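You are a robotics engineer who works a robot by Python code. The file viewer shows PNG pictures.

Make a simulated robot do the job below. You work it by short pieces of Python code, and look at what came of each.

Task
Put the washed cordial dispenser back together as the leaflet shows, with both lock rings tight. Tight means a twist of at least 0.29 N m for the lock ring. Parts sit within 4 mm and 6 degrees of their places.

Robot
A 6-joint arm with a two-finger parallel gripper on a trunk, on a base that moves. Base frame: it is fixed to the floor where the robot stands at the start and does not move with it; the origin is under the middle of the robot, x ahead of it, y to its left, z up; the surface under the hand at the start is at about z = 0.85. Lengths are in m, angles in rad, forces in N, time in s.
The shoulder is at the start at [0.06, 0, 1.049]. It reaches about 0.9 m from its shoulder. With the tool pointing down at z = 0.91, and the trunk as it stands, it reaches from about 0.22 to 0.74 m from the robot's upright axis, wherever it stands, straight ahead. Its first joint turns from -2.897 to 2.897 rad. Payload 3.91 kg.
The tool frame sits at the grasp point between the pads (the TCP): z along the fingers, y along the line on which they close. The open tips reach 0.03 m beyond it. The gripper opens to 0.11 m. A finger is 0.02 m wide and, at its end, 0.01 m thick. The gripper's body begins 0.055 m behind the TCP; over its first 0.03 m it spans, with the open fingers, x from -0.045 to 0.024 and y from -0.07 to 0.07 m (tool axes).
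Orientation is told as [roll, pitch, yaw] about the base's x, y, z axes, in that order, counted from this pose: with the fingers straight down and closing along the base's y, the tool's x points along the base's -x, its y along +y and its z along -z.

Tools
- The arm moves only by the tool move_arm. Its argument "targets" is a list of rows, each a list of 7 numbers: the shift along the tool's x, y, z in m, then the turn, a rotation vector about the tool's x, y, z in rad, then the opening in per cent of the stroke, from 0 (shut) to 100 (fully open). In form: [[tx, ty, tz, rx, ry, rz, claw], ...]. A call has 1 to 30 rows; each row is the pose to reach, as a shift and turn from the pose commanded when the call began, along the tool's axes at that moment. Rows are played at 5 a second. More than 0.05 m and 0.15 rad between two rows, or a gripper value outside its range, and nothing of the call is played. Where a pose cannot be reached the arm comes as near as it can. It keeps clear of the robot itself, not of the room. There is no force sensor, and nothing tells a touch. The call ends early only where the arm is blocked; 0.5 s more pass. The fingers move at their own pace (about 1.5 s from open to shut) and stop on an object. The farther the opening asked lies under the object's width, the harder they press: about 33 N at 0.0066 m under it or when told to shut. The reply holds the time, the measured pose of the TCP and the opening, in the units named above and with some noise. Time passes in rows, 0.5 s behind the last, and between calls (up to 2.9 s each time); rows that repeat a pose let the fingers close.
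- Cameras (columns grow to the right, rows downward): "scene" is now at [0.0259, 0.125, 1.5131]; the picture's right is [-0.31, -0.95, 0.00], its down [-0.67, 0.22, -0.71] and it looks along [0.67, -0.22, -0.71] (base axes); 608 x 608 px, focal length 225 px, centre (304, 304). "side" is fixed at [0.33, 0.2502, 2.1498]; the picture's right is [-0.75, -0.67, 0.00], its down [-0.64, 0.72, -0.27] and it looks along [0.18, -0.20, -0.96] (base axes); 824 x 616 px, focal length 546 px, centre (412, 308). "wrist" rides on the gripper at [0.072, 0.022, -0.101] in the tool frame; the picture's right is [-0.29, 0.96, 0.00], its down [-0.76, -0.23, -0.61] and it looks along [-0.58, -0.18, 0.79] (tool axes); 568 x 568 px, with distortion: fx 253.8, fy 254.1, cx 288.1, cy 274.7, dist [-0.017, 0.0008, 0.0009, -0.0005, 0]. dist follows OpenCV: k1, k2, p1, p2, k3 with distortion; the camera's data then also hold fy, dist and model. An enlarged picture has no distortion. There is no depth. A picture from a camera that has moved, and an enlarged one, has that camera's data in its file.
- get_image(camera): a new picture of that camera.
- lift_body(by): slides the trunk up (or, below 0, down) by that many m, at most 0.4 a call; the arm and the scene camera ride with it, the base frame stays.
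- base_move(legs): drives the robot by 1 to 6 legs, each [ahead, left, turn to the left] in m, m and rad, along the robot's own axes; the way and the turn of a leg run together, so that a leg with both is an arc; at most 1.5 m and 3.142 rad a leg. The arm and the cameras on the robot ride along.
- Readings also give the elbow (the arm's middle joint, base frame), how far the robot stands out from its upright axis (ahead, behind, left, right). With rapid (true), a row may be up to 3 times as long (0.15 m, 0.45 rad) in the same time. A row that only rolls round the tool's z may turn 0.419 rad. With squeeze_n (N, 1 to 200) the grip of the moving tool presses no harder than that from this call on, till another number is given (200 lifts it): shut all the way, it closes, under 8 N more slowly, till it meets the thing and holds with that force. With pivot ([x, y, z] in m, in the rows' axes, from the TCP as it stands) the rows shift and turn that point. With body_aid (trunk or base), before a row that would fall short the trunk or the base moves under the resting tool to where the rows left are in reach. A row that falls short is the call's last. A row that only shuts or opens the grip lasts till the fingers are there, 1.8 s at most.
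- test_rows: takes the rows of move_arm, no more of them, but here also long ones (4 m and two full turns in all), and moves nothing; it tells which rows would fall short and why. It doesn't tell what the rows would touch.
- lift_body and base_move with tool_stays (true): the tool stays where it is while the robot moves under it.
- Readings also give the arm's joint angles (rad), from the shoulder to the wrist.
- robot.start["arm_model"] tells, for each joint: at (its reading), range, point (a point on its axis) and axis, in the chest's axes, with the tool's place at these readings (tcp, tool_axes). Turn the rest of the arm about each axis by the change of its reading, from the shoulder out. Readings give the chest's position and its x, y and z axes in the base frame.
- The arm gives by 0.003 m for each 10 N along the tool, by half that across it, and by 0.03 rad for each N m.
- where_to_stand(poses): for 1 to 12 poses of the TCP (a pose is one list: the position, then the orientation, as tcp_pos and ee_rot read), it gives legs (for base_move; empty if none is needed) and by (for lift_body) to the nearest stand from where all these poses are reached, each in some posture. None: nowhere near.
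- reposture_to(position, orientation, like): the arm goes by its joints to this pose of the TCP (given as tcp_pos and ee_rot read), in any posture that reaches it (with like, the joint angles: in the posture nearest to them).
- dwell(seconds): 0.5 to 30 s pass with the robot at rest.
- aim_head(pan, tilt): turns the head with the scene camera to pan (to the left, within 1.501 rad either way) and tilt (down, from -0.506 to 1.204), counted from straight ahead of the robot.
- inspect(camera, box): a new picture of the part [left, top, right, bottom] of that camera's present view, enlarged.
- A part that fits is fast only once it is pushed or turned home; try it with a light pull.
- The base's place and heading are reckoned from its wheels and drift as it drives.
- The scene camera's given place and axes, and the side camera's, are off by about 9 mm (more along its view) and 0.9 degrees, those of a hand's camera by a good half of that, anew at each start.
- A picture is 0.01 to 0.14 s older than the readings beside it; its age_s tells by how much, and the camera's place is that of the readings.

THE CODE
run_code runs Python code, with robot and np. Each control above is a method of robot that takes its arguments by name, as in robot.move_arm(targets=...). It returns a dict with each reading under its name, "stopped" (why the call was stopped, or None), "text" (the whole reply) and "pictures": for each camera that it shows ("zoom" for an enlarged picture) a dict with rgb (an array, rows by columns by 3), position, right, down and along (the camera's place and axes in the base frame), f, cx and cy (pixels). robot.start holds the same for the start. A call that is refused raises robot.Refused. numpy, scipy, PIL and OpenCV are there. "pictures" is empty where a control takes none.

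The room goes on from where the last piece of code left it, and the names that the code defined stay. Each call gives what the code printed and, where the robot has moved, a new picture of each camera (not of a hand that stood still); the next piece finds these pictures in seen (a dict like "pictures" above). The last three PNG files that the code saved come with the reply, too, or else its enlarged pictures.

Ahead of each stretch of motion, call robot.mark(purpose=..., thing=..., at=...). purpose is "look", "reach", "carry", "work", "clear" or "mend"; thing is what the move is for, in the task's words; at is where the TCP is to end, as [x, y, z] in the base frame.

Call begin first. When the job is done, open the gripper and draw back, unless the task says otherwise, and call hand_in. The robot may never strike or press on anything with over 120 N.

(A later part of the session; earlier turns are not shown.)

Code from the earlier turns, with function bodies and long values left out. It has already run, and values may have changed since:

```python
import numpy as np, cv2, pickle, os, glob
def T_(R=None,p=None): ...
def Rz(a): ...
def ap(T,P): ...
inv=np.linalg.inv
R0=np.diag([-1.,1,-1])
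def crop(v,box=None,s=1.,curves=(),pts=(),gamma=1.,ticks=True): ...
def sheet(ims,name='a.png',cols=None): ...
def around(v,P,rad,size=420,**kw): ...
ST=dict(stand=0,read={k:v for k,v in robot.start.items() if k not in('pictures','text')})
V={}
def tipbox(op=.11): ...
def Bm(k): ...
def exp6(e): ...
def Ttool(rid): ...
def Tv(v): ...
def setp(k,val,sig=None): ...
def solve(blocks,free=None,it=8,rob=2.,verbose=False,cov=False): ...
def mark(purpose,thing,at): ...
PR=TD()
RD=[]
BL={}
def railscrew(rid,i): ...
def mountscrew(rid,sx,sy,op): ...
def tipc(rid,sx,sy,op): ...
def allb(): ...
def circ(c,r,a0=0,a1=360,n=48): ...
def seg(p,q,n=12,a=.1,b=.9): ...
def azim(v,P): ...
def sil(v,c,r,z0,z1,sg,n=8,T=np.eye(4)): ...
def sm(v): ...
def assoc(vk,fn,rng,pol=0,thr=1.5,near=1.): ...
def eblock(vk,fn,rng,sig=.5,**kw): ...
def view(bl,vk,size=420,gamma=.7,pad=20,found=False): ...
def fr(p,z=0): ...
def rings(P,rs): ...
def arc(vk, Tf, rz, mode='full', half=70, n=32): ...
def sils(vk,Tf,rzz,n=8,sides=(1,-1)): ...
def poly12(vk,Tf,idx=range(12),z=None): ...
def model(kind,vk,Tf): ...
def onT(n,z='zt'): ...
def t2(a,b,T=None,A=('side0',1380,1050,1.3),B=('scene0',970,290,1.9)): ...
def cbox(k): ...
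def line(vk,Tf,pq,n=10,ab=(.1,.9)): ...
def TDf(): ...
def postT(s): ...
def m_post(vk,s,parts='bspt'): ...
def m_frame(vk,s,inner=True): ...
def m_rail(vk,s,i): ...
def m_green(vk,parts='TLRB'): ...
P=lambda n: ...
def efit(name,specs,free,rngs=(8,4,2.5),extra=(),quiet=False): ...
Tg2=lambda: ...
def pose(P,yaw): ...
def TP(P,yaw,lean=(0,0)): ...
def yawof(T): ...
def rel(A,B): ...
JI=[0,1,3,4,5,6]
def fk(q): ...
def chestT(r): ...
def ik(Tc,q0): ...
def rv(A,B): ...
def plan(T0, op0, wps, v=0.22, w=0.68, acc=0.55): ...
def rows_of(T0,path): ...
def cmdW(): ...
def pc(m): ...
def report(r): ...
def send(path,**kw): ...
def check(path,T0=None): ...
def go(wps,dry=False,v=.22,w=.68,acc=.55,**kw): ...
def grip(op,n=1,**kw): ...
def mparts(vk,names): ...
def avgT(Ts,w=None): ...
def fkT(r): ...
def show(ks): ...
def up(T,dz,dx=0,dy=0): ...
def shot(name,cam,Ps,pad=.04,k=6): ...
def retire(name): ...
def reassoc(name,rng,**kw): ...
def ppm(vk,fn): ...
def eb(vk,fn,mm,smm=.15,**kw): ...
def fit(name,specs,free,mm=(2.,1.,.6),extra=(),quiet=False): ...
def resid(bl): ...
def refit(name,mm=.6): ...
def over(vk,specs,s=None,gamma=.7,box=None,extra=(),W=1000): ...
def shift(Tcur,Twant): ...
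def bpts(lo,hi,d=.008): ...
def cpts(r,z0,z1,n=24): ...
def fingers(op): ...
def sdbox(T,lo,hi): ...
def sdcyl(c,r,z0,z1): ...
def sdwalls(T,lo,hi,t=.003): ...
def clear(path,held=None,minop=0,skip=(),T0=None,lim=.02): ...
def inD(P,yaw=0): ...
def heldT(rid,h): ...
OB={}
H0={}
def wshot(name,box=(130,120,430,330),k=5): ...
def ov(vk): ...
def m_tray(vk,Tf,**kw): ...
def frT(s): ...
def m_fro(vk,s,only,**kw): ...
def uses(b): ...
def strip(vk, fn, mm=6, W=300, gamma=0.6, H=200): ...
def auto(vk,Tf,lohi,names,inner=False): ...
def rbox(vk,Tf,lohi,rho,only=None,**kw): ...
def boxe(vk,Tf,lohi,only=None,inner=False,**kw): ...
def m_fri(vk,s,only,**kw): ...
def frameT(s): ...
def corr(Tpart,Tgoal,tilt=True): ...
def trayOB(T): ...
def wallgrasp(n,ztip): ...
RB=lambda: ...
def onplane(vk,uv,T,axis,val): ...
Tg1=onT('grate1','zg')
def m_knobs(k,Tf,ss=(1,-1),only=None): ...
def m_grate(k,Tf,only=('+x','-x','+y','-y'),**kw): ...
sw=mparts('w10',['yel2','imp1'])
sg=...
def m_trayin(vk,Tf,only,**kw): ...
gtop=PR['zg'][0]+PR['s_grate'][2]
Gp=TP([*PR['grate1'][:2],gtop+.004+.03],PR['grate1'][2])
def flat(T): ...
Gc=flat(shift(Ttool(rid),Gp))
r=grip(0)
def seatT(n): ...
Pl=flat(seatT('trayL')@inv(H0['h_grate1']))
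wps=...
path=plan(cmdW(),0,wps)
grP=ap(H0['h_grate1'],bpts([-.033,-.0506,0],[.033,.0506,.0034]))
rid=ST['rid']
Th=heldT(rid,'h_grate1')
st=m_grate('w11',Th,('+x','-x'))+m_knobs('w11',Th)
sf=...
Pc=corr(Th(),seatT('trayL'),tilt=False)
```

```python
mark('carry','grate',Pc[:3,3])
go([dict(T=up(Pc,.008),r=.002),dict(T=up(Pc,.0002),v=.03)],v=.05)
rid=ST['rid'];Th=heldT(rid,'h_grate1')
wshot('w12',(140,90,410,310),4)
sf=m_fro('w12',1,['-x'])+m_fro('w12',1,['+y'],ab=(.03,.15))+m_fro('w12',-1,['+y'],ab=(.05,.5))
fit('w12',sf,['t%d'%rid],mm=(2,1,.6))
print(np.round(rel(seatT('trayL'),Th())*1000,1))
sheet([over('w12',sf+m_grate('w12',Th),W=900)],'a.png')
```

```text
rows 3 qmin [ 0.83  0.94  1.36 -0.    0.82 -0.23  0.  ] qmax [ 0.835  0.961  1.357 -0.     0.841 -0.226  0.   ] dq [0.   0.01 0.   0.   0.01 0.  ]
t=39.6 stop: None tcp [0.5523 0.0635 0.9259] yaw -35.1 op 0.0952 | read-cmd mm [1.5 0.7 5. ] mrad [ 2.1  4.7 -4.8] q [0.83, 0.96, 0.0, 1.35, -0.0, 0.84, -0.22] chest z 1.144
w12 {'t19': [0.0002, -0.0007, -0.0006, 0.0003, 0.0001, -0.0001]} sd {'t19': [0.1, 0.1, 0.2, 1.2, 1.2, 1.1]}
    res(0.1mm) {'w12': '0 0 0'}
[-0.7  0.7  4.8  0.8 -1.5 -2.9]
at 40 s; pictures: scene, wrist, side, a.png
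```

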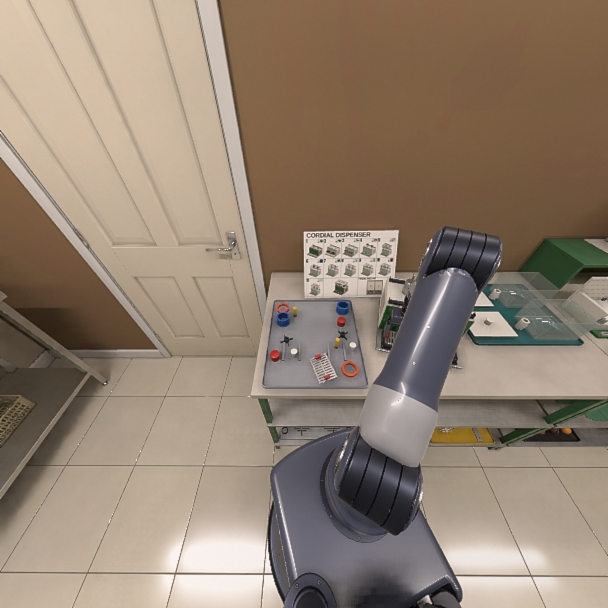

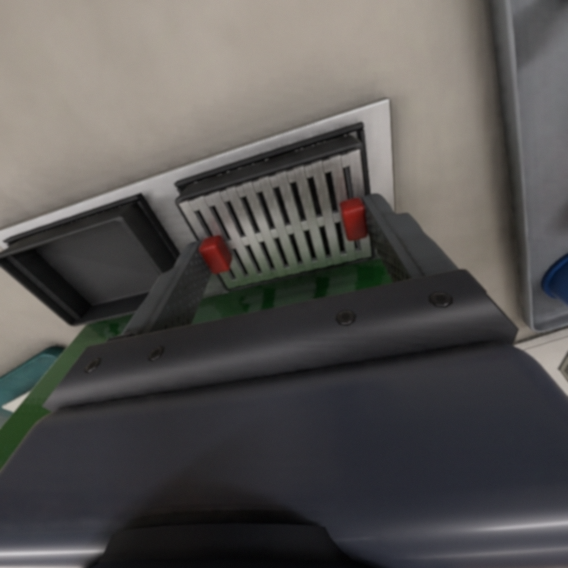

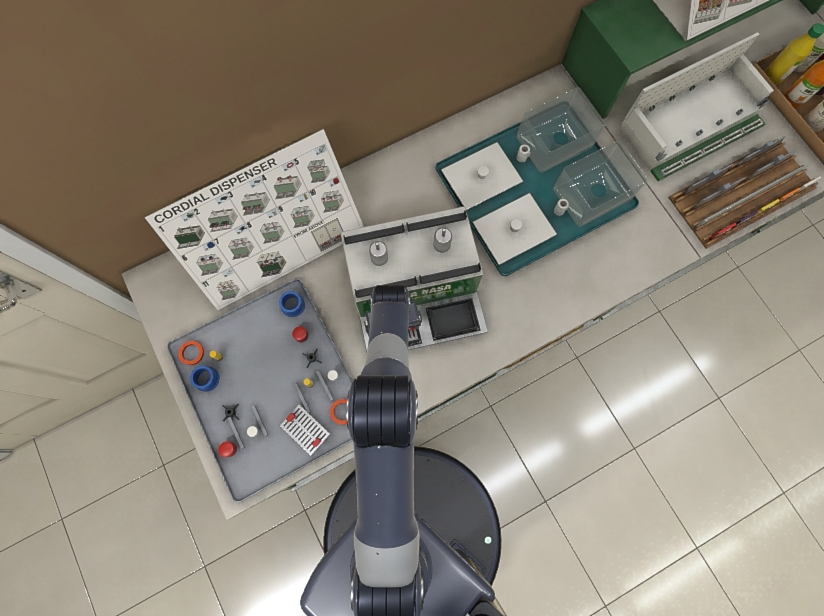

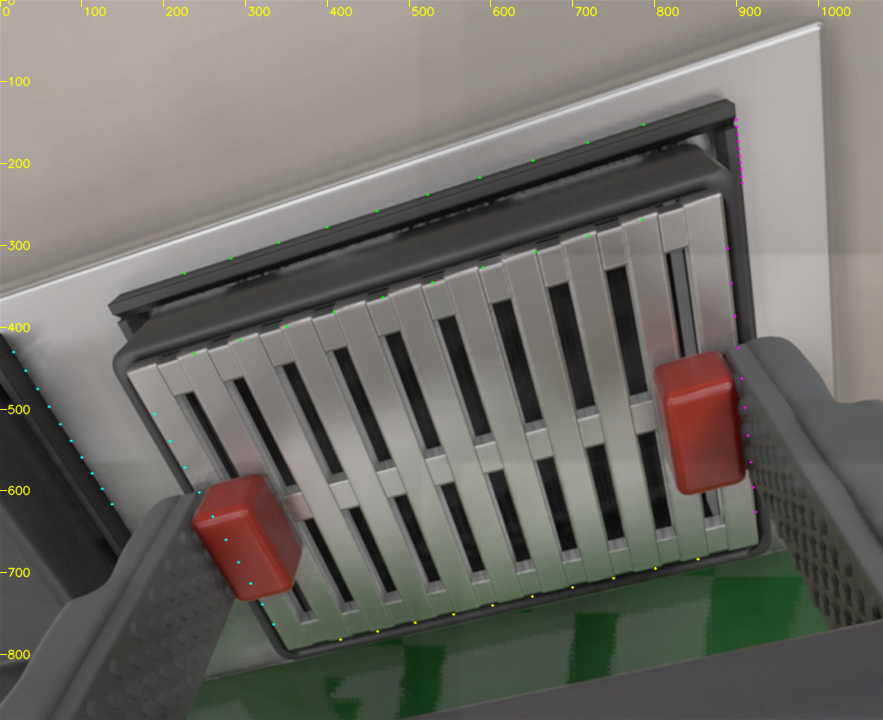

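```python
shot('scene12','scene',[frameT(1)[:3,3],inD([-.1,.1,.98])],.05)
shot('side12','side',[frameT(1)[:3,3]],.05)
Tt=onT('trayL','zp')
c=ap(Tt(),[0,.045,.025])
sheet([around(V['scene12'],c,.045,600,gamma=.6),around(V['side12'],ap(Tt(),[0,-.04,.025]),.045,600,gamma=.6)],'a.png')
wshot('w12',(160,130,390,300),6)
sheet([around(V['w12'],ap(Tt(),[x,y,.0256]),.010,330,gamma=.5,curves=[ap(Tt(),np.vstack([seg([sx*a,-b,.0256],[sx*a,b,.0256],110,0,1) for sx in(1,-1)]+[seg([-a,sy*b,.0256],[a,sy*b,.0256],75,0,1) for sy in(1,-1)])) for a,b in((.0373,.0549),(.0343,.0519))]) for x in(-.033,.033) for y in(-.05,0,.05)],'b.png',3)
print(ST['last']['text'])
```

```text
time_s: 39.6
tcp_pos: [0.5553, 0.0709, 0.9259]
ee_rot: [-0.001, 0.005, -0.616]
opening: 0.0952
joint angles: [0.831, 0.955, 0.0, 1.353, -0.003, 0.838, -0.216]
elbow: [0.4017, 0.2396, 1.3764]
joints allow a turn about the tool's z of: [3.142, -2.793]
trunk travel left (down, up): [-0.583, 0.007]
robot x, y, heading: [0.1521, 0.4465, -0.006]
stands out: [0.462, 0.296, 0.296, 0.435]
chest position: [0.154, 0.4482, 1.1436]
chest axes: [[1.0, -0.0032, -0.0004], [0.0032, 1.0, 0.0002], [0.0004, -0.0002, 1.0]]
head pan, tilt: [-0.316, 0.785]
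at 40 s; pictures: a.png, b.png
```

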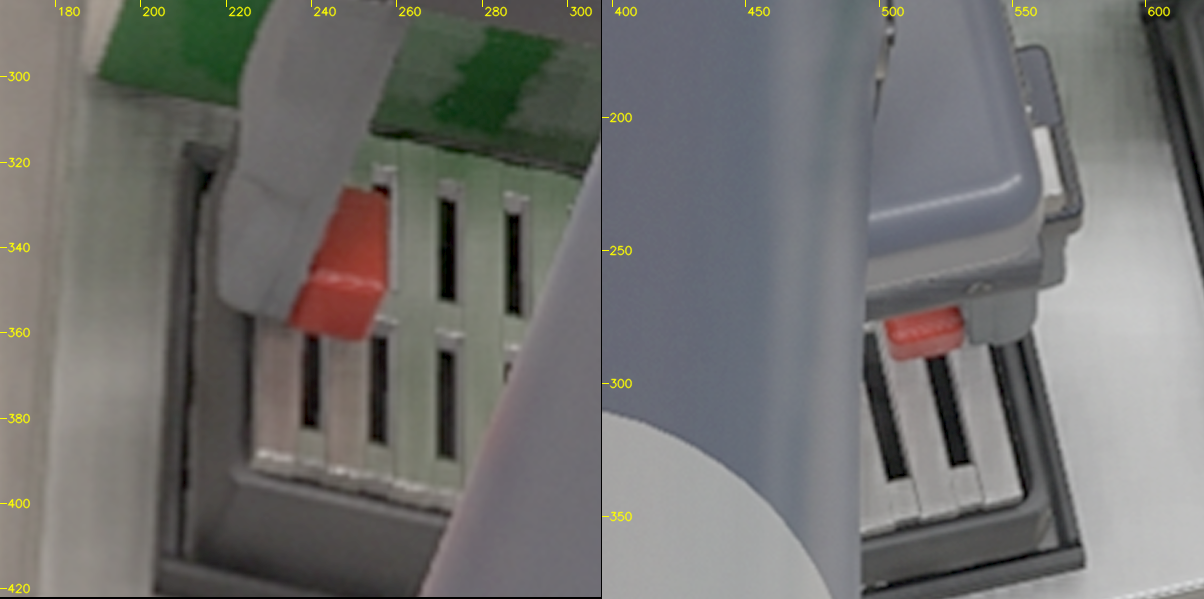

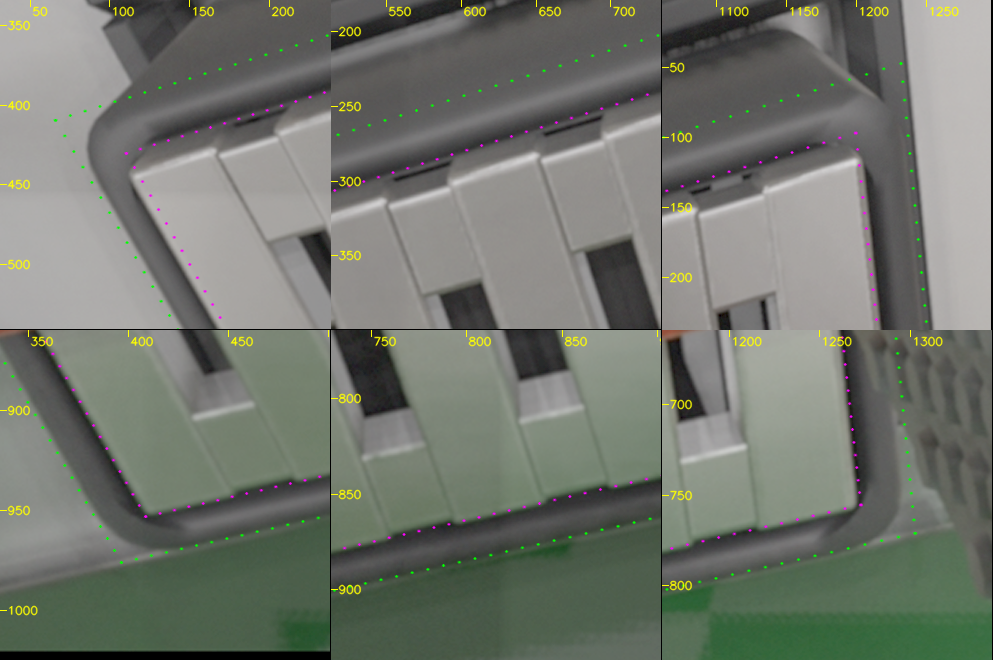

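```python
sf=m_fro('w12',1,['-x'],ab=(.05,.6))+m_fro('w12',1,['+y'],ab=(.03,.2))
fit('w12',sf,['t%d'%rid],mm=(1,.6))
setp('trayL2',PR['trayL'],[.001,.001,.01]);Tt=onT('trayL2','zp')
sp=m_tray('w12',Tt,only=['+xT'])+m_tray('w12',Tt,only=['-yT'],ab=(.06,.3))+m_tray('w12',Tt,only=['-yT'],ab=(.82,.94))+m_tray('w12',Tt,only=['+yT'],ab=(.85,.94))+m_tray('w12',Tt,only=['-xB'],ab=(.1,.7))
fit('trayL2',sp,['trayL2'],mm=(1,.6))
st=m_grate('w12',Th,('+x','-x'))+m_grate('w12',Th,('+y','-y'),ab=(.03,.25))+m_grate('w12',Th,('+y','-y'),ab=(.8,.97))
H0['h_grate1b']=H0['h_grate1']@exp6(PR['h_grate1']);setp('h_grate1b',np.zeros(6),[.0005,.0005,.0005,.004,.02,.004]);Th=heldT(rid,'h_grate1b')
st=m_grate('w12',Th,('+x','-x'))+m_grate('w12',Th,('+y','-y'),ab=(.03,.25))+m_grate('w12',Th,('+y','-y'),ab=(.8,.97))
fit('h_grate1b',st,['h_grate1b'],mm=(1,.6))
print(np.round(rel(seatT('trayL2'),Th())*1000,1))
sheet([strip(*s[:2],mm=3,H=130) for s in sp+st],'b.png',4)
```

```text
w12 {'t19': [0.0, -0.0006, 0.0001, 0.0001, -0.0, -0.0001]} sd {'t19': [0.2, 0.2, 0.7, 1.2, 1.2, 1.1]}
    res(0.1mm) {'w12': '0 0'}
trayL2 {'trayL2': [0.5521, 0.0627, -0.6125]} sd {'trayL2': [0.1, 0.1, 1.8]}
    res(0.1mm) {'w12': '0 0 0 2 0'}
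h_grate1b {'h_grate1b': [-0.0004, -0.0002, 0.0004, -0.0005, 0.0212, 0.0007]} sd {'h_grate1b': [0.1, 0.1, 0.1, 3.4, 3.7, 1.6]}
    res(0.1mm) {'w12': '-1 2 0 0 0 0'}
[-1.   0.3  4.4  0.4 19.6 -0.6]
at 40 s; pictures: b.png
```

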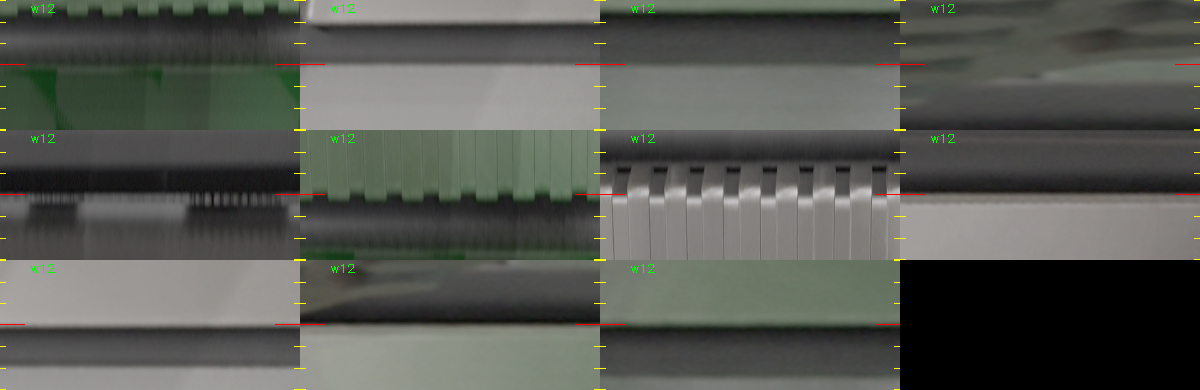

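```python
dv=Rz(PR['D'][2])@[.0009,-.0003,0]
T1=up(cmdW(),.0060,dv[0],dv[1])
mark('mend','grate',T1[:3,3])
send([(up(cmdW(),.0045),0),(T1,0)])
rid=ST['rid']
def gratefit(vk,rid,tn,h,s,pitch=.02):
    sf=m_fro(vk,s,['-x'],ab=(.05,.6))+m_fro(vk,s,['+y'],ab=(.03,.2))
    fit(vk,sf,['t%d'%rid],mm=(2,1,.6))
    Tt=onT(tn,'zp');Th=heldT(rid,h)
    sp=m_tray(vk,Tt,only=['+xT'])+m_tray(vk,Tt,only=['-yT'],ab=(.06,.3))+m_tray(vk,Tt,only=['-yT'],ab=(.82,.94))+m_tray(vk,Tt,only=['-xB'],ab=(.1,.7))
    fit(tn,sp,[tn],mm=(1,.6))
    st=m_grate(vk,Th,('+x','-x'))+m_grate(vk,Th,('+y','-y'),ab=(.03,.25))+m_grate(vk,Th,('+y','-y'),ab=(.8,.97))
    fit(h,st,[h],mm=(1,.6))
    print('grate vs seat',np.round(rel(seatT(tn),Th())*1000,1))
    sheet([strip(*x[:2],mm=3,H=110) for x in sf+sp+st],'b.png',4)
wshot('w13',(160,110,390,300),5)
gratefit('w13',rid,'trayL2','h_grate1b',1)
```

```text
t=40.2 stop: None tcp [0.551  0.0627 0.9271] yaw -35.1 op 0.0952 | read-cmd mm [-0.3  0.6  0.2] mrad [-3.6  0.1 -3.8] q [0.83, 0.95, 0.0, 1.36, -0.0, 0.83, -0.22] chest z 1.143
w13 {'t20': [0.0008, -0.0001, 0.0002, 0.0, 0.0001, 0.0001]} sd {'t20': [0.2, 0.2, 0.7, 1.2, 1.2, 1.1]}
    res(0.1mm) {'w13': '0 0'}
trayL2 {'trayL2': [0.5518, 0.0621, -0.6137]} sd {'trayL2': [0.1, 0.1, 2.2]}
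    res(0.1mm) {'w13': '-3 0 0 0'}
h_grate1b {'h_grate1b': [-0.0006, -0.0002, 0.0005, -0.0006, 0.03, 0.0007]} sd {'h_grate1b': [0.1, 0.1, 0.1, 3.4, 3.7, 1.6]}
    res(0.1mm) {'w13': '-1 2 0 -1 0 0'}
grate vs seat [-1.2  0.6  5.5 -1.6 22.3  0.5]
at 40 s; pictures: scene, wrist, side, b.png
```

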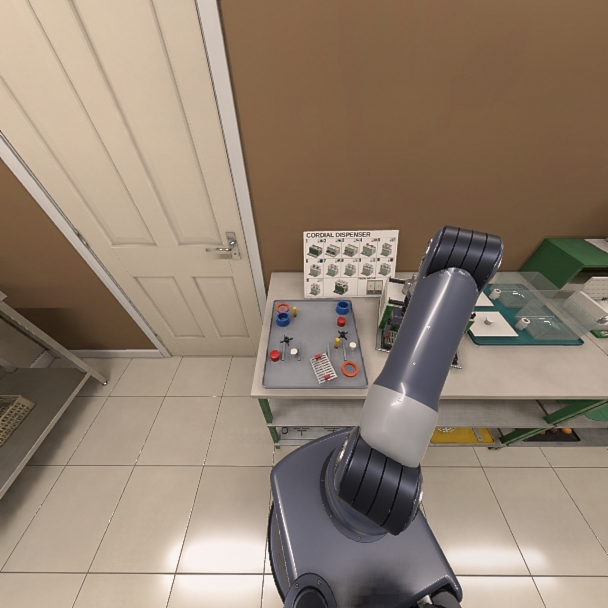

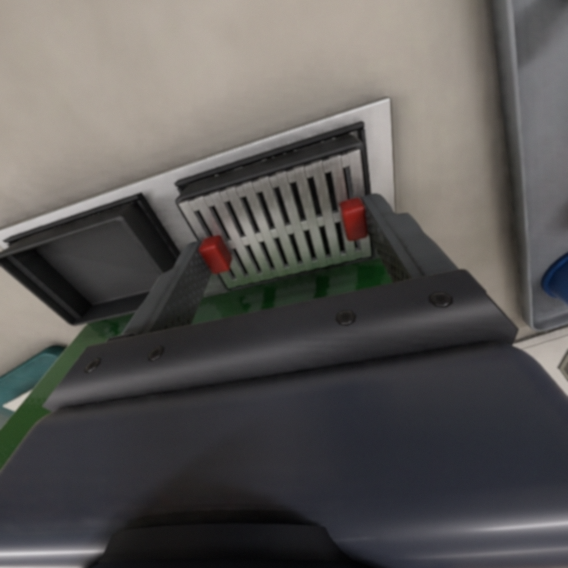

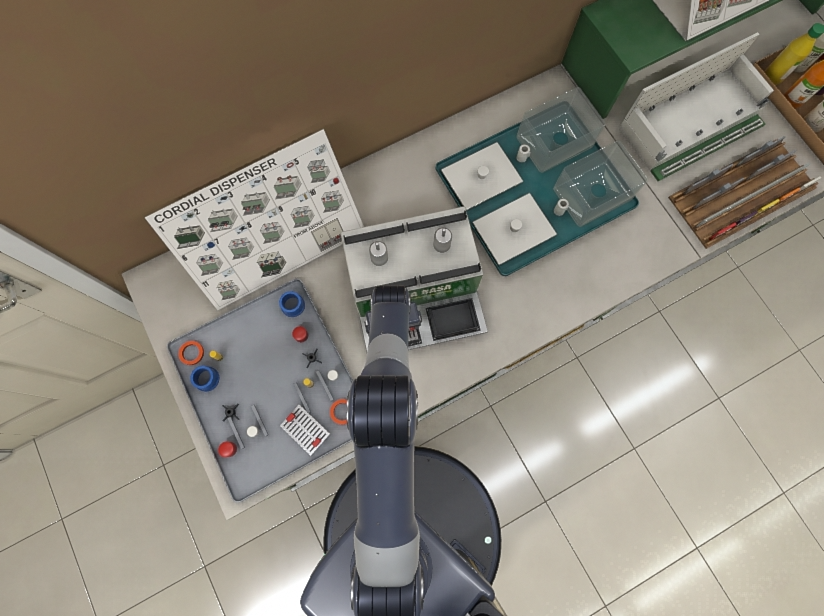

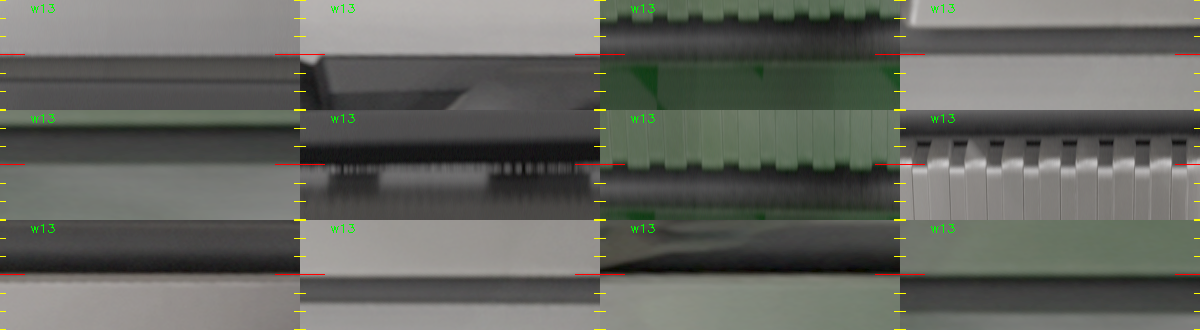

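```python
solve(BL['w13']+BL['trayL2']+BL['h_grate1b'],['t%d'%rid,'trayL2','h_grate1b']);Th=heldT(rid,'h_grate1b')
print(np.round(rel(seatT('trayL2'),Th())*1000,1))
Pc=corr(Th(),seatT('trayL2'))
mark('mend','grate',Pc[:3,3])
send([(up(Pc,.0062),0),(up(Pc,.0058),0),(up(Pc,.0042),0),(up(Pc,.0026),0)])
rid=ST['rid']
wshot('w14',(160,110,390,300),5)
gratefit('w14',rid,'trayL2','h_grate1b',1)
```

```text
[-1.2  0.3  5.  -1.8 21.5  0.9]
move mm/mrad [  0.8  -0.9  -5.  -11.  -18.6  -0.9]
t=41.3 stop: None tcp [0.5525 0.0609 0.9246] yaw -35.1 op 0.0952 | read-cmd mm [ 1.1 -0.7  0.1] mrad [ 2.3  2.7 -3.8] q [0.83, 0.95, 0.0, 1.37, 0.01, 0.81, -0.23] chest z 1.143
w14 {'t21': [0.0002, -0.0003, 0.0001, 0.0001, 0.0, 0.0]} sd {'t21': [0.1, 0.2, 0.7, 1.2, 1.2, 1.1]}
    res(0.1mm) {'w14': '0 0'}
trayL2 {'trayL2': [0.5522, 0.063, -0.6112]} sd {'trayL2': [0.1, 0.1, 2.0]}
    res(0.1mm) {'w14': '1 0 0 -1'}
h_grate1b {'h_grate1b': [-0.0006, -0.0002, 0.0005, -0.0007, 0.0306, 0.0008]} sd {'h_grate1b': [0.1, 0.1, 0.1, 3.4, 3.7, 1.6]}
    res(0.1mm) {'w14': '-1 2 0 -1 0 0'}
grate vs seat [ 1.  -0.4  3.7  4.5  7.9 -1.1]
at 41 s; pictures: scene, wrist, side, b.png
```

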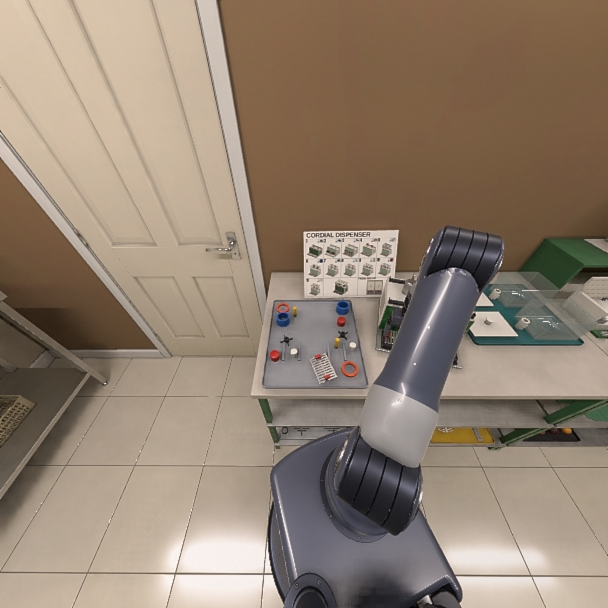

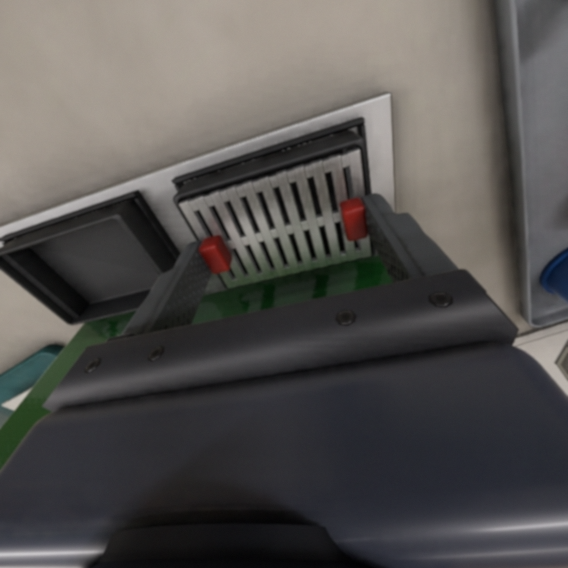

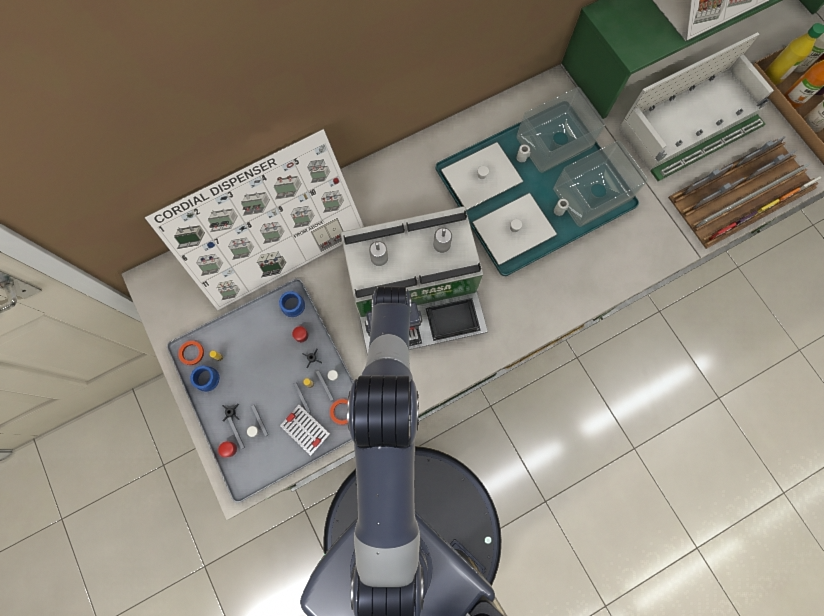

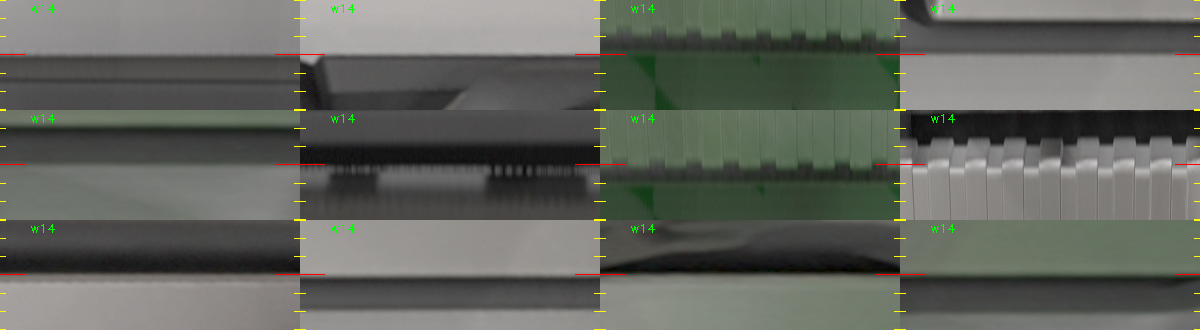

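```python
C0=T_(Rz(-.0033),np.mean([r['chest position'] for r in RD[2:]],0));print(C0[:3,3],np.std([r['chest position'] for r in RD[2:]],0))
qp=None
for i,r in enumerate(RD):
    if 'cmd' not in r: continue
    q=np.array(r['joint angles'])[JI];qc,_=ik(inv(C0)@r['cmd'],q)
    e=(C0@fk(q))[:3,3]-r['cmd'][:3,3]
    s=''
    if 'avg' in r: s=np.round((Ttool(i)[:3,3]-(Bm(1)@C0@fk(q))[:3,3])*1000,1)
    print(i,'err',np.round((q-qc)*1000).astype(int),'last dq',np.round((qc-qp)*1000).astype(int) if qp is not None else '','fk-cmd',np.round(e*1000,1),'vis-fk',s);qp=qc
```

```text
[0.1541 0.4473 1.1432] [0.0004 0.0005 0.0003]
3 err [-1  2 -4 -2  0 -1] last dq  fk-cmd [ 1.1  0.2 -0.3] vis-fk [-0.5  0.5  0.1]
4 err [ 0 -2  2 -4 -1  1] last dq [ 55  58  29   2 -87 -57] fk-cmd [-0.4 -0.6  0.4] vis-fk 
5 err [-2 -2  1 -4  1  1] last dq [0 0 0 0 0 0] fk-cmd [-0.1  0.5  0.6] vis-fk [-0.3 -0.2  0.7]
6 err [-3 -2  0 -2  6  6] last dq [ 568 -238  428   -2 -191   58] fk-cmd [0.1 1.4 0.8] vis-fk [-0.4 -0.5  0.2]
7 err [-2 -2  0  4  3  1] last dq [  4  40  -7  -1 -37  -5] fk-cmd [0.9 1.  1.1] vis-fk [-1.4 -0.3  0. ]
8 err [-3 -2  4 -8 -4 13] last dq [0 0 0 0 0 0] fk-cmd [-0.3  0.6  0.3] vis-fk 
9 err [ -2   0  -3 -10   0   9] last dq [-1069  -274   523     1  -245   795] fk-cmd [1.4 0.1 0.2] vis-fk [-1.   1.2  0.2]
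10 err [ 1  4  0 -2 -3 -1] last dq [  4  97  -6   0 -91  -1] fk-cmd [-0.  -0.6 -1.2] vis-fk 
11 err [ 2  2 -2 -3  1 -1] last dq [0 0 0 0 0 0] fk-cmd [ 0.8 -0.8 -0.3] vis-fk 
12 err [ 3  0  0  3  2 -6] last dq [ 1332   231  -730     0   499 -1059] fk-cmd [-1.  -0.1  0.2] vis-fk [-0.2 -0.3 -0.1]
13 err [ 0 -4  5  0 -2 -3] last dq [  1  32  -8   0 -24   2] fk-cmd [-0.4  0.6  1.1] vis-fk [-0.1 -0.4 -0.1]
14 err [-1 -4  7  0 -3 -1] last dq [0 0 0 0 0 0] fk-cmd [-0.3  1.5  0.7] vis-fk 
15 err [-1 -2  2 -2 -2  1] last dq [-959  -97  151    0  -54 2504] fk-cmd [ 0.1 -0.   0.9] vis-fk [ 0.1  0.6 -0.2]
16 err [-2 -2  2 -2 -1  0] last dq [  1  67  -8   0 -59   1] fk-cmd [-0.1  0.6  0.6] vis-fk 
17 err [-2 -2  2 -2  1  0] last dq [0 0 0 0 0 0] fk-cmd [-0.5  0.6  0.6] vis-fk 
18 err [-2 -1  1 -3 -4  6] last dq [ 669  -64  -55    0  120 -648] fk-cmd [0.5 0.1 0.1] vis-fk [-0.3 -0.3  0.6]
19 err [-3 -6 -4 -3 15 10] last dq [  1  26   5   0 -31  -4] fk-cmd [0.9 0.5 4. ] vis-fk [-0.4  0.   0.4]
20 err [-3 -2  4 -3 -5 10] last dq [  0 -10  -3   0  14   0] fk-cmd [ 0.7  0.9 -0.1] vis-fk [-1.   0.3 -1. ]
21 err [-3  0 -3  0  7  5] last dq [  3  -2  15   9 -34  -8] fk-cmd [0.9 1.5 0.3] vis-fk [-0.3 -0.8 -0.3]
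at 41 s; pictures: none, as the robot has not moved
```

```python
dv=Rz(PR['D'][2])@[-.0007,.0002,0]
T1=up(cmdW(),-.0030,dv[0],dv[1])
mark('carry','grate',T1[:3,3])
send([(up(T1,.0026),0),(up(T1,.0012),0),(T1,0)])
rid=ST['rid']
wshot('w15',(160,110,390,300),5)
gratefit('w15',rid,'trayL2','h_grate1b',1)
sheet([crop(V['w15'],s=.8,gamma=.6)],'a.png')
```

```text
t=42.0 stop: None tcp [0.5518 0.0628 0.922 ] yaw -35.1 op 0.0952 | read-cmd mm [0.8 0.7 0.5] mrad [ 2.3  2.7 -3.8] q [0.83, 0.95, 0.0, 1.37, 0.01, 0.8, -0.23] chest z 1.143
w15 {'t22': [-0.0003, -0.0006, 0.0001, 0.0001, -0.0001, -0.0]} sd {'t22': [0.1, 0.2, 0.7, 1.2, 1.2, 1.1]}
    res(0.1mm) {'w15': '0 0'}
trayL2 {'trayL2': [0.5521, 0.0628, -0.6115]} sd {'trayL2': [0.1, 0.1, 2.0]}
    res(0.1mm) {'w15': '1 0 0 0'}
h_grate1b {'h_grate1b': [-0.0005, -0.0003, 0.0003, 0.0002, 0.026, 0.0039]} sd {'h_grate1b': [0.1, 0.1, 0.1, 3.4, 3.7, 1.6]}
    res(0.1mm) {'w15': '0 1 -1 -1 0 0'}
grate vs seat [ 0.4 -0.2  1.2  4.9  3.8  2.2]
at 42 s; pictures: scene, wrist, side, b.png, a.png
```

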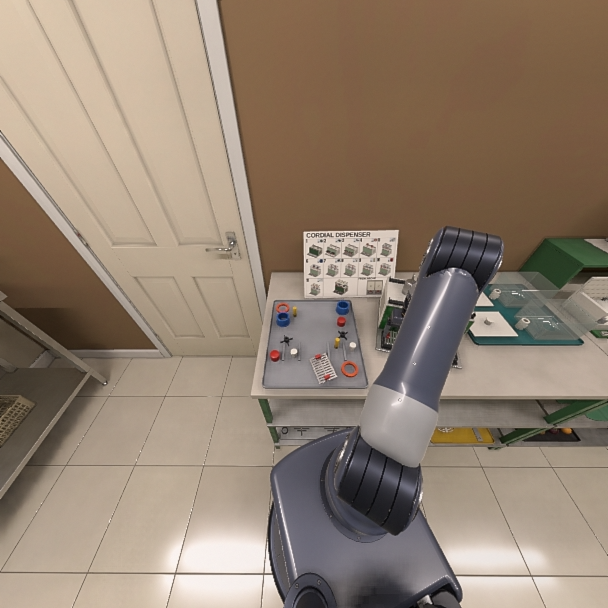

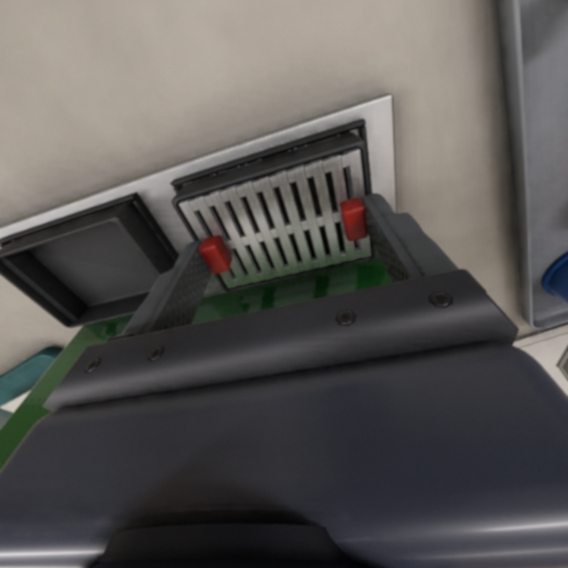

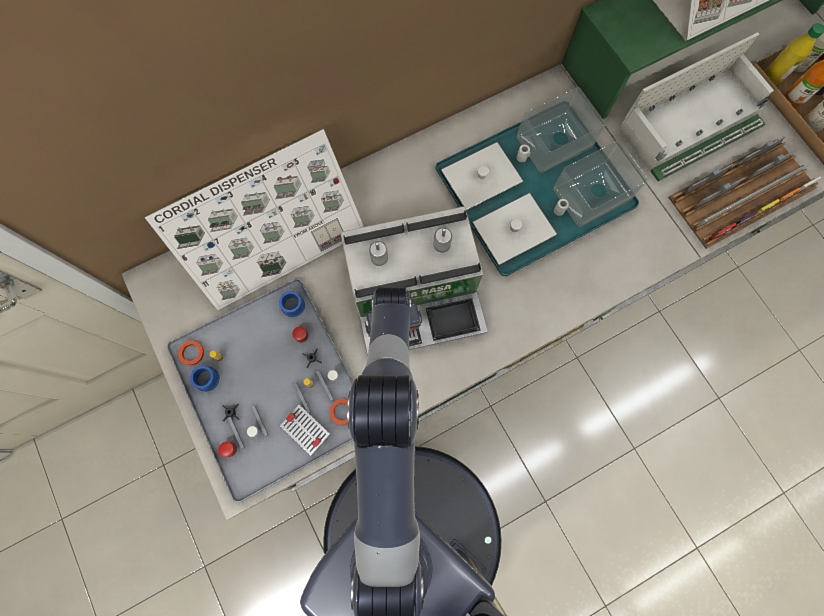

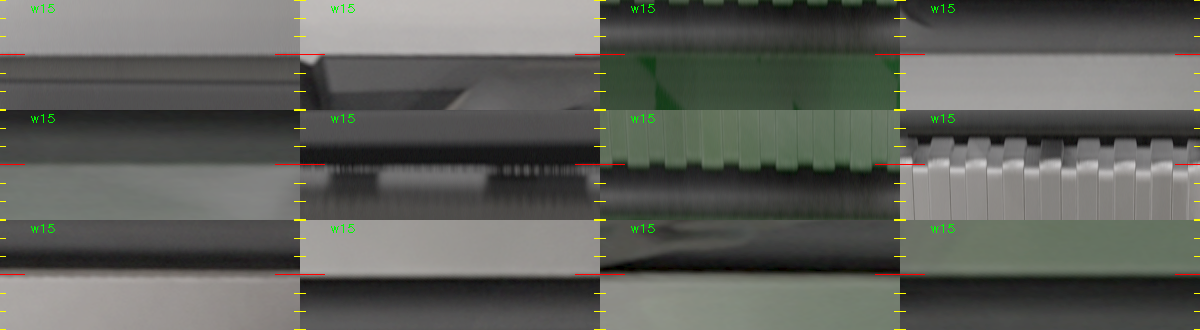

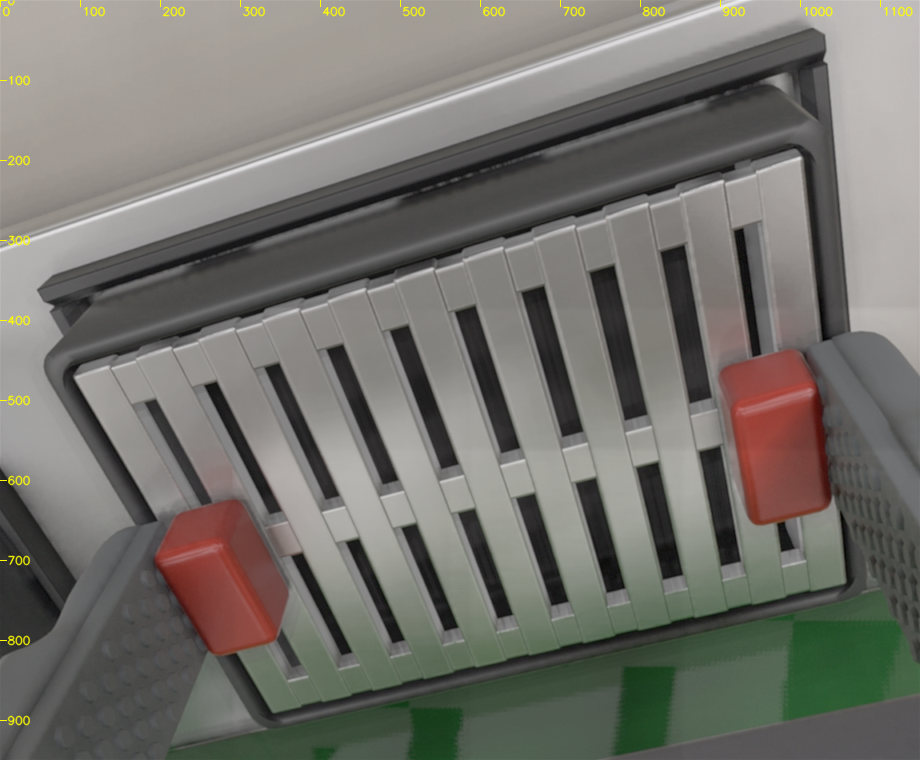

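```python
Tg2=lambda:onT('grate2','zg')()@exp6(PR['grate2x'])
sg=m_grate('side0',Tg2,('+x','-x','-y'))+m_knobs('side0',Tg2)+m_knobs('scene1',Tg2)+m_knobs('scene0',Tg2)+m_knobs('wrist1',Tg2)+m_grate('w7',Tg2,('-x',))+m_grate('w10',Tg2,('+x','+y'))
PR['grate2x'][2]+=.001
fit('grate2',sg,['grate2','grate2x'],mm=(1.5,1,.6))
def seatT(n): return up(onT(n,'zp')(),.0216)
Gp=Tg2()@T_(R0,[0,0,PR['s_grate'][2]+.004+.03])
back=lambda T,d:T@T_(p=[0,0,-d])
mark('clear','grate',up(cmdW(),.04)[:3,3])
grip(100)
f=Rz(PR['D'][2])@[-.012,0,0]
wps=[dict(T=up(cmdW(),.07,f[0],f[1]),r=.045),dict(T=TP(inD([-.21,.22,.995]),-.95),r=.08),dict(T=back(Gp,.085),r=.045),dict(T=back(Gp,.028))]
OB['grateL']=sdbox(seatT('trayL2'),[-.033,-.048,0],[.033,.048,.017])
path=plan(cmdW(),ST['op'],wps);assert clear(path)>.002
mark('reach','grate',Gp[:3,3])
go(wps);rid=ST['rid']
wshot('w16',(90,60,450,310),4)
sheet([over('w16',m_grate('w16',Tg2)+m_knobs('w16',Tg2)+mparts('w16',['yel2','ring2','wh2']),W=1000,extra=[ap(Gp,c) for c in tipbox(.11)])],'a.png')
```

```text
grate2 {'grate2': [0.55, 0.3731, -1.5647], 'grate2x': [-0.0, -0.0, 0.0041, -0.0007, -0.1221, 0.0]} sd {'grate2': [0.1, 0.1, 0.9], 'grate2x': [0.0, 0.0, 0.1, 1.8, 5.2, 0.0]}
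    res(0.1mm) {'side0': '-4 3 -2 -1 1 0 1 0 1 -1 0', 'scene1': '-1 -2 0 0 -2 0 -1 0', 'scene0': '1 1 0 -2 1 1 0 2', 'wrist1': '1 -1 -1 1 -1 -1 -3 0', 'w7': '2', 'w10': '_ 3'}
t=42.6 stop: None tcp [0.5504 0.0618 0.921 ] yaw -35.1 op 0.1099 | read-cmd mm [-0.6 -0.3 -0.5] mrad [ 3.5  4.3 -3.8] q [0.84, 0.96, 0.0, 1.37, 0.01, 0.8, -0.23] chest z 1.143
clear mm: {'fing-grateL': np.float64(5.8), 'fing-trayL': np.float64(5.9), 'body-house': np.float64(11.4), 'fing-grate2': np.float64(17.3)}
rows 13 qmin [ 0.09  0.55  1.38 -0.27  0.48 -0.24  0.  ] qmax [0.839 0.93  1.959 0.009 0.891 1.708 0.   ] dq [0.1  0.09 0.08 0.06 0.09 0.28]
t=46.3 stop: None tcp [0.5511 0.3791 0.923 ] yaw -89.5 op 0.1099 | read-cmd mm [ 1.1 -2.  -0.3] mrad [1.1 2.2 2.6] q [0.1, 0.71, 0.0, 1.95, -0.26, 0.48, 1.7] chest z 1.143
at 46 s; pictures: scene, wrist, side, a.png
```

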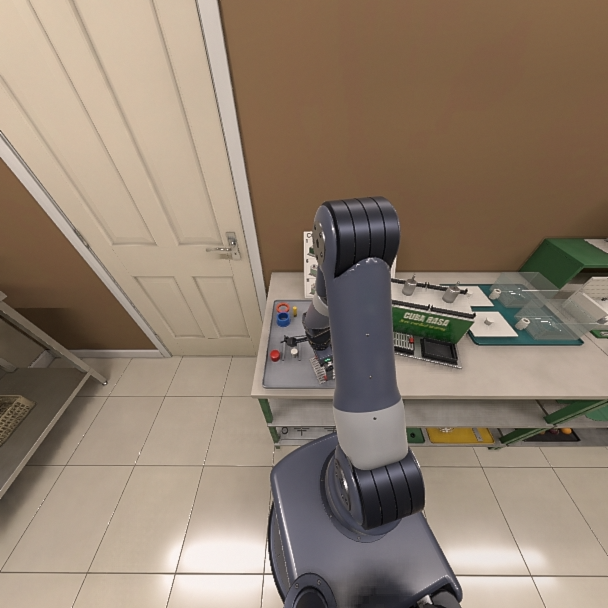

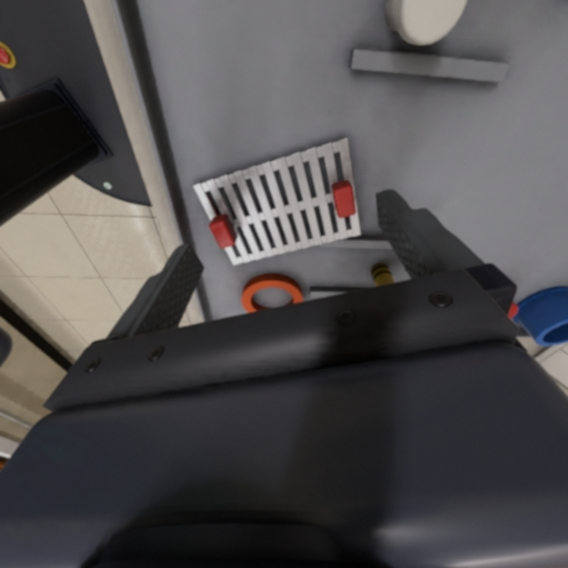

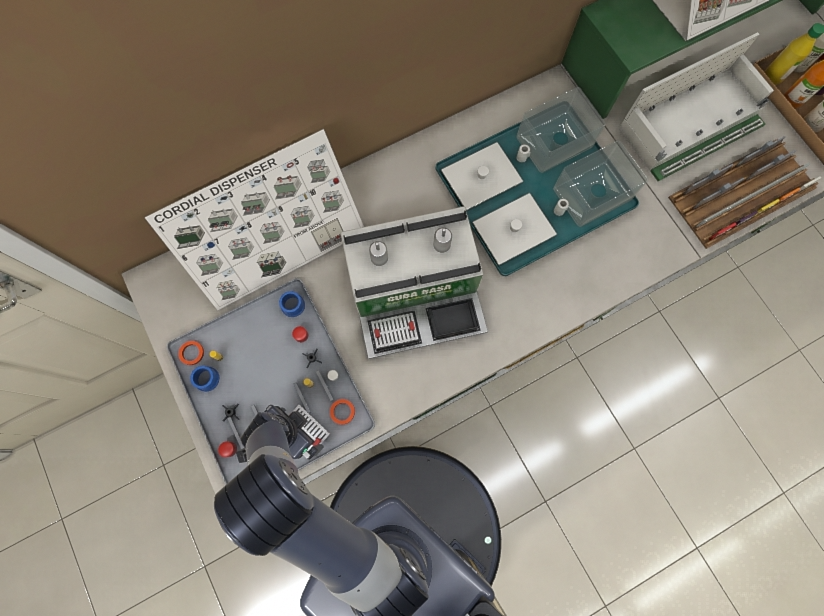

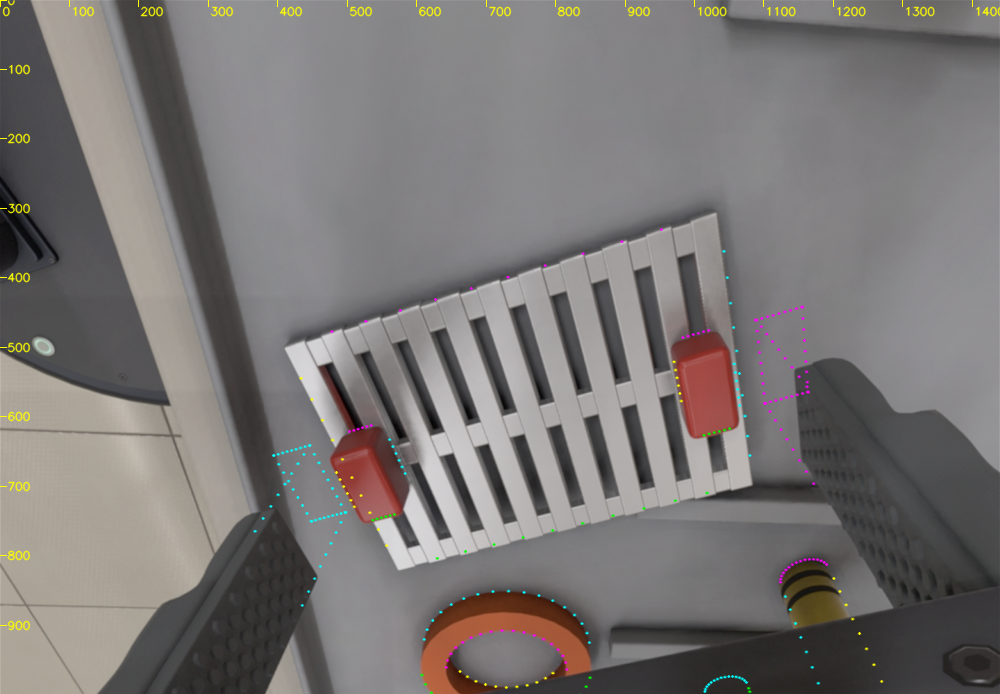

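```python
fit('w16',m_grate('w16',Tg2)+m_knobs('w16',Tg2)+[arc('w16',onT('ring2'),lambda:(PR['s_ring'][0],0),'near'),arc('w16',onT('ring2'),lambda:(PR['s_ring'][1],PR['s_ring'][2]),'near'),arc('w16',onT('yel2'),lambda:(PR['s_yel'][0],0),'near')],['t%d'%rid],mm=(1,.6))
Gp=Tg2()@T_(R0,[0,0,PR['s_grate'][2]+.004+.03]);Gc=shift(Ttool(rid),Gp)
mark('reach','grate',Gp[:3,3])
go([dict(T=Gc,v=.06)],v=.08)
r=grip(0);assert .09<r['opening']<.098
H0['h_grate2']=inv(Gp)@Tg2();setp('h_grate2',np.zeros(6),[.0012,.0004,.0008,.004,.02,.004]);print(H0['h_grate2'][:3,3])
OB.pop('grate2')
Pl=flat(seatT('trayR')@inv(H0['h_grate2']))
wps=[dict(T=up(cmdW(),.08),r=.05),dict(T=TP(inD([-.205,.10,.985]),PR['D'][2]-.12),r=.09),dict(T=up(Pl,.055,*(Rz(PR['D'][2])@[-.008,0,0])[:2]),r=.04),dict(T=up(Pl,.0085),v=.09)]
path=plan(cmdW(),0,wps)
grP=ap(H0['h_grate2'],bpts([-.033,-.0506,0],[.033,.0506,.0034]))
assert clear(path[1:],grP,.095,T0=path[0][0])>.004
mark('carry','grate',Pl[:3,3])
go(wps);rid=ST['rid'];Th=heldT(rid,'h_grate2')
wshot('w17',(160,70,480,300),4)
sf=m_fro('w17',-1,['-x'])+m_fro('w17',1,['-x'],ab=(.05,.4))+m_fro('w17',-1,['+y'],ab=(.03,.3))+m_fro('w17',1,['-y'],ab=(.05,.5))
st=m_grate('w17',Th,('+x','-x'))+m_knobs('w17',Th)
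sheet([over('w17',sf+st+m_tray('w17',onT('trayR','zp'))+m_grate('w17',lambda:seatT('trayL2')),W=1000)],'a.png')
```

```text
w16 {'t24': [0.0007, 0.0004, -0.0004, 0.0001, -0.0011, 0.0003]} sd {'t24': [0.1, 0.1, 0.1, 1.1, 1.0, 0.7]}
    res(0.1mm) {'w16': '-4 4 0 -1 -2 0 0 0 -1 0 2 0 -2 -1 -3'}
rows 3 qmin [ 0.1   0.73  1.95 -0.31  0.4   1.72  0.  ] qmax [ 0.103  0.793  1.953 -0.277  0.457  1.752  0.   ] dq [0.   0.03 0.   0.02 0.03 0.02]
t=47.3 stop: None tcp [0.5495 0.3783 0.8949] yaw -89.4 op 0.1099 | read-cmd mm [ 0.2 -0.1 -0.2] mrad [-0.6  3.3  6.4] q [0.1, 0.79, 0.0, 1.95, -0.31, 0.4, 1.74] chest z 1.143
t=48.3 stop: None tcp [0.5498 0.3772 0.8951] yaw -90.0 op 0.0949 | read-cmd mm [ 0.5 -1.3  0. ] mrad [-2.6  5.3 -2.8] q [0.1, 0.8, 0.0, 1.95, -0.31, 0.41, 1.75] chest z 1.143
[ 0.     -0.      0.0374]
clear mm: {'held-trayR': np.float64(4.6), 'body-house': np.float64(8.4), 'fing-trayR': np.float64(11.9), 'body-rails': np.float64(16.9)}
rows 16 qmin [ 0.1   0.56  1.13 -0.29  0.43 -0.48  0.  ] qmax [1.09  1.047 1.957 0.001 1.004 1.731 0.   ] dq [0.13 0.1  0.11 0.05 0.09 0.31]
t=52.5 stop: None tcp [ 0.4688 -0.0568  0.9314] yaw -35.1 op 0.0949 | read-cmd mm [0.2 0.9 0.8] mrad [-4.3  4.3 -1. ] q [1.09, 1.04, 0.0, 1.13, -0.0, 0.96, -0.47] chest z 1.143
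at 53 s; pictures: scene, wrist, side, a.png
```

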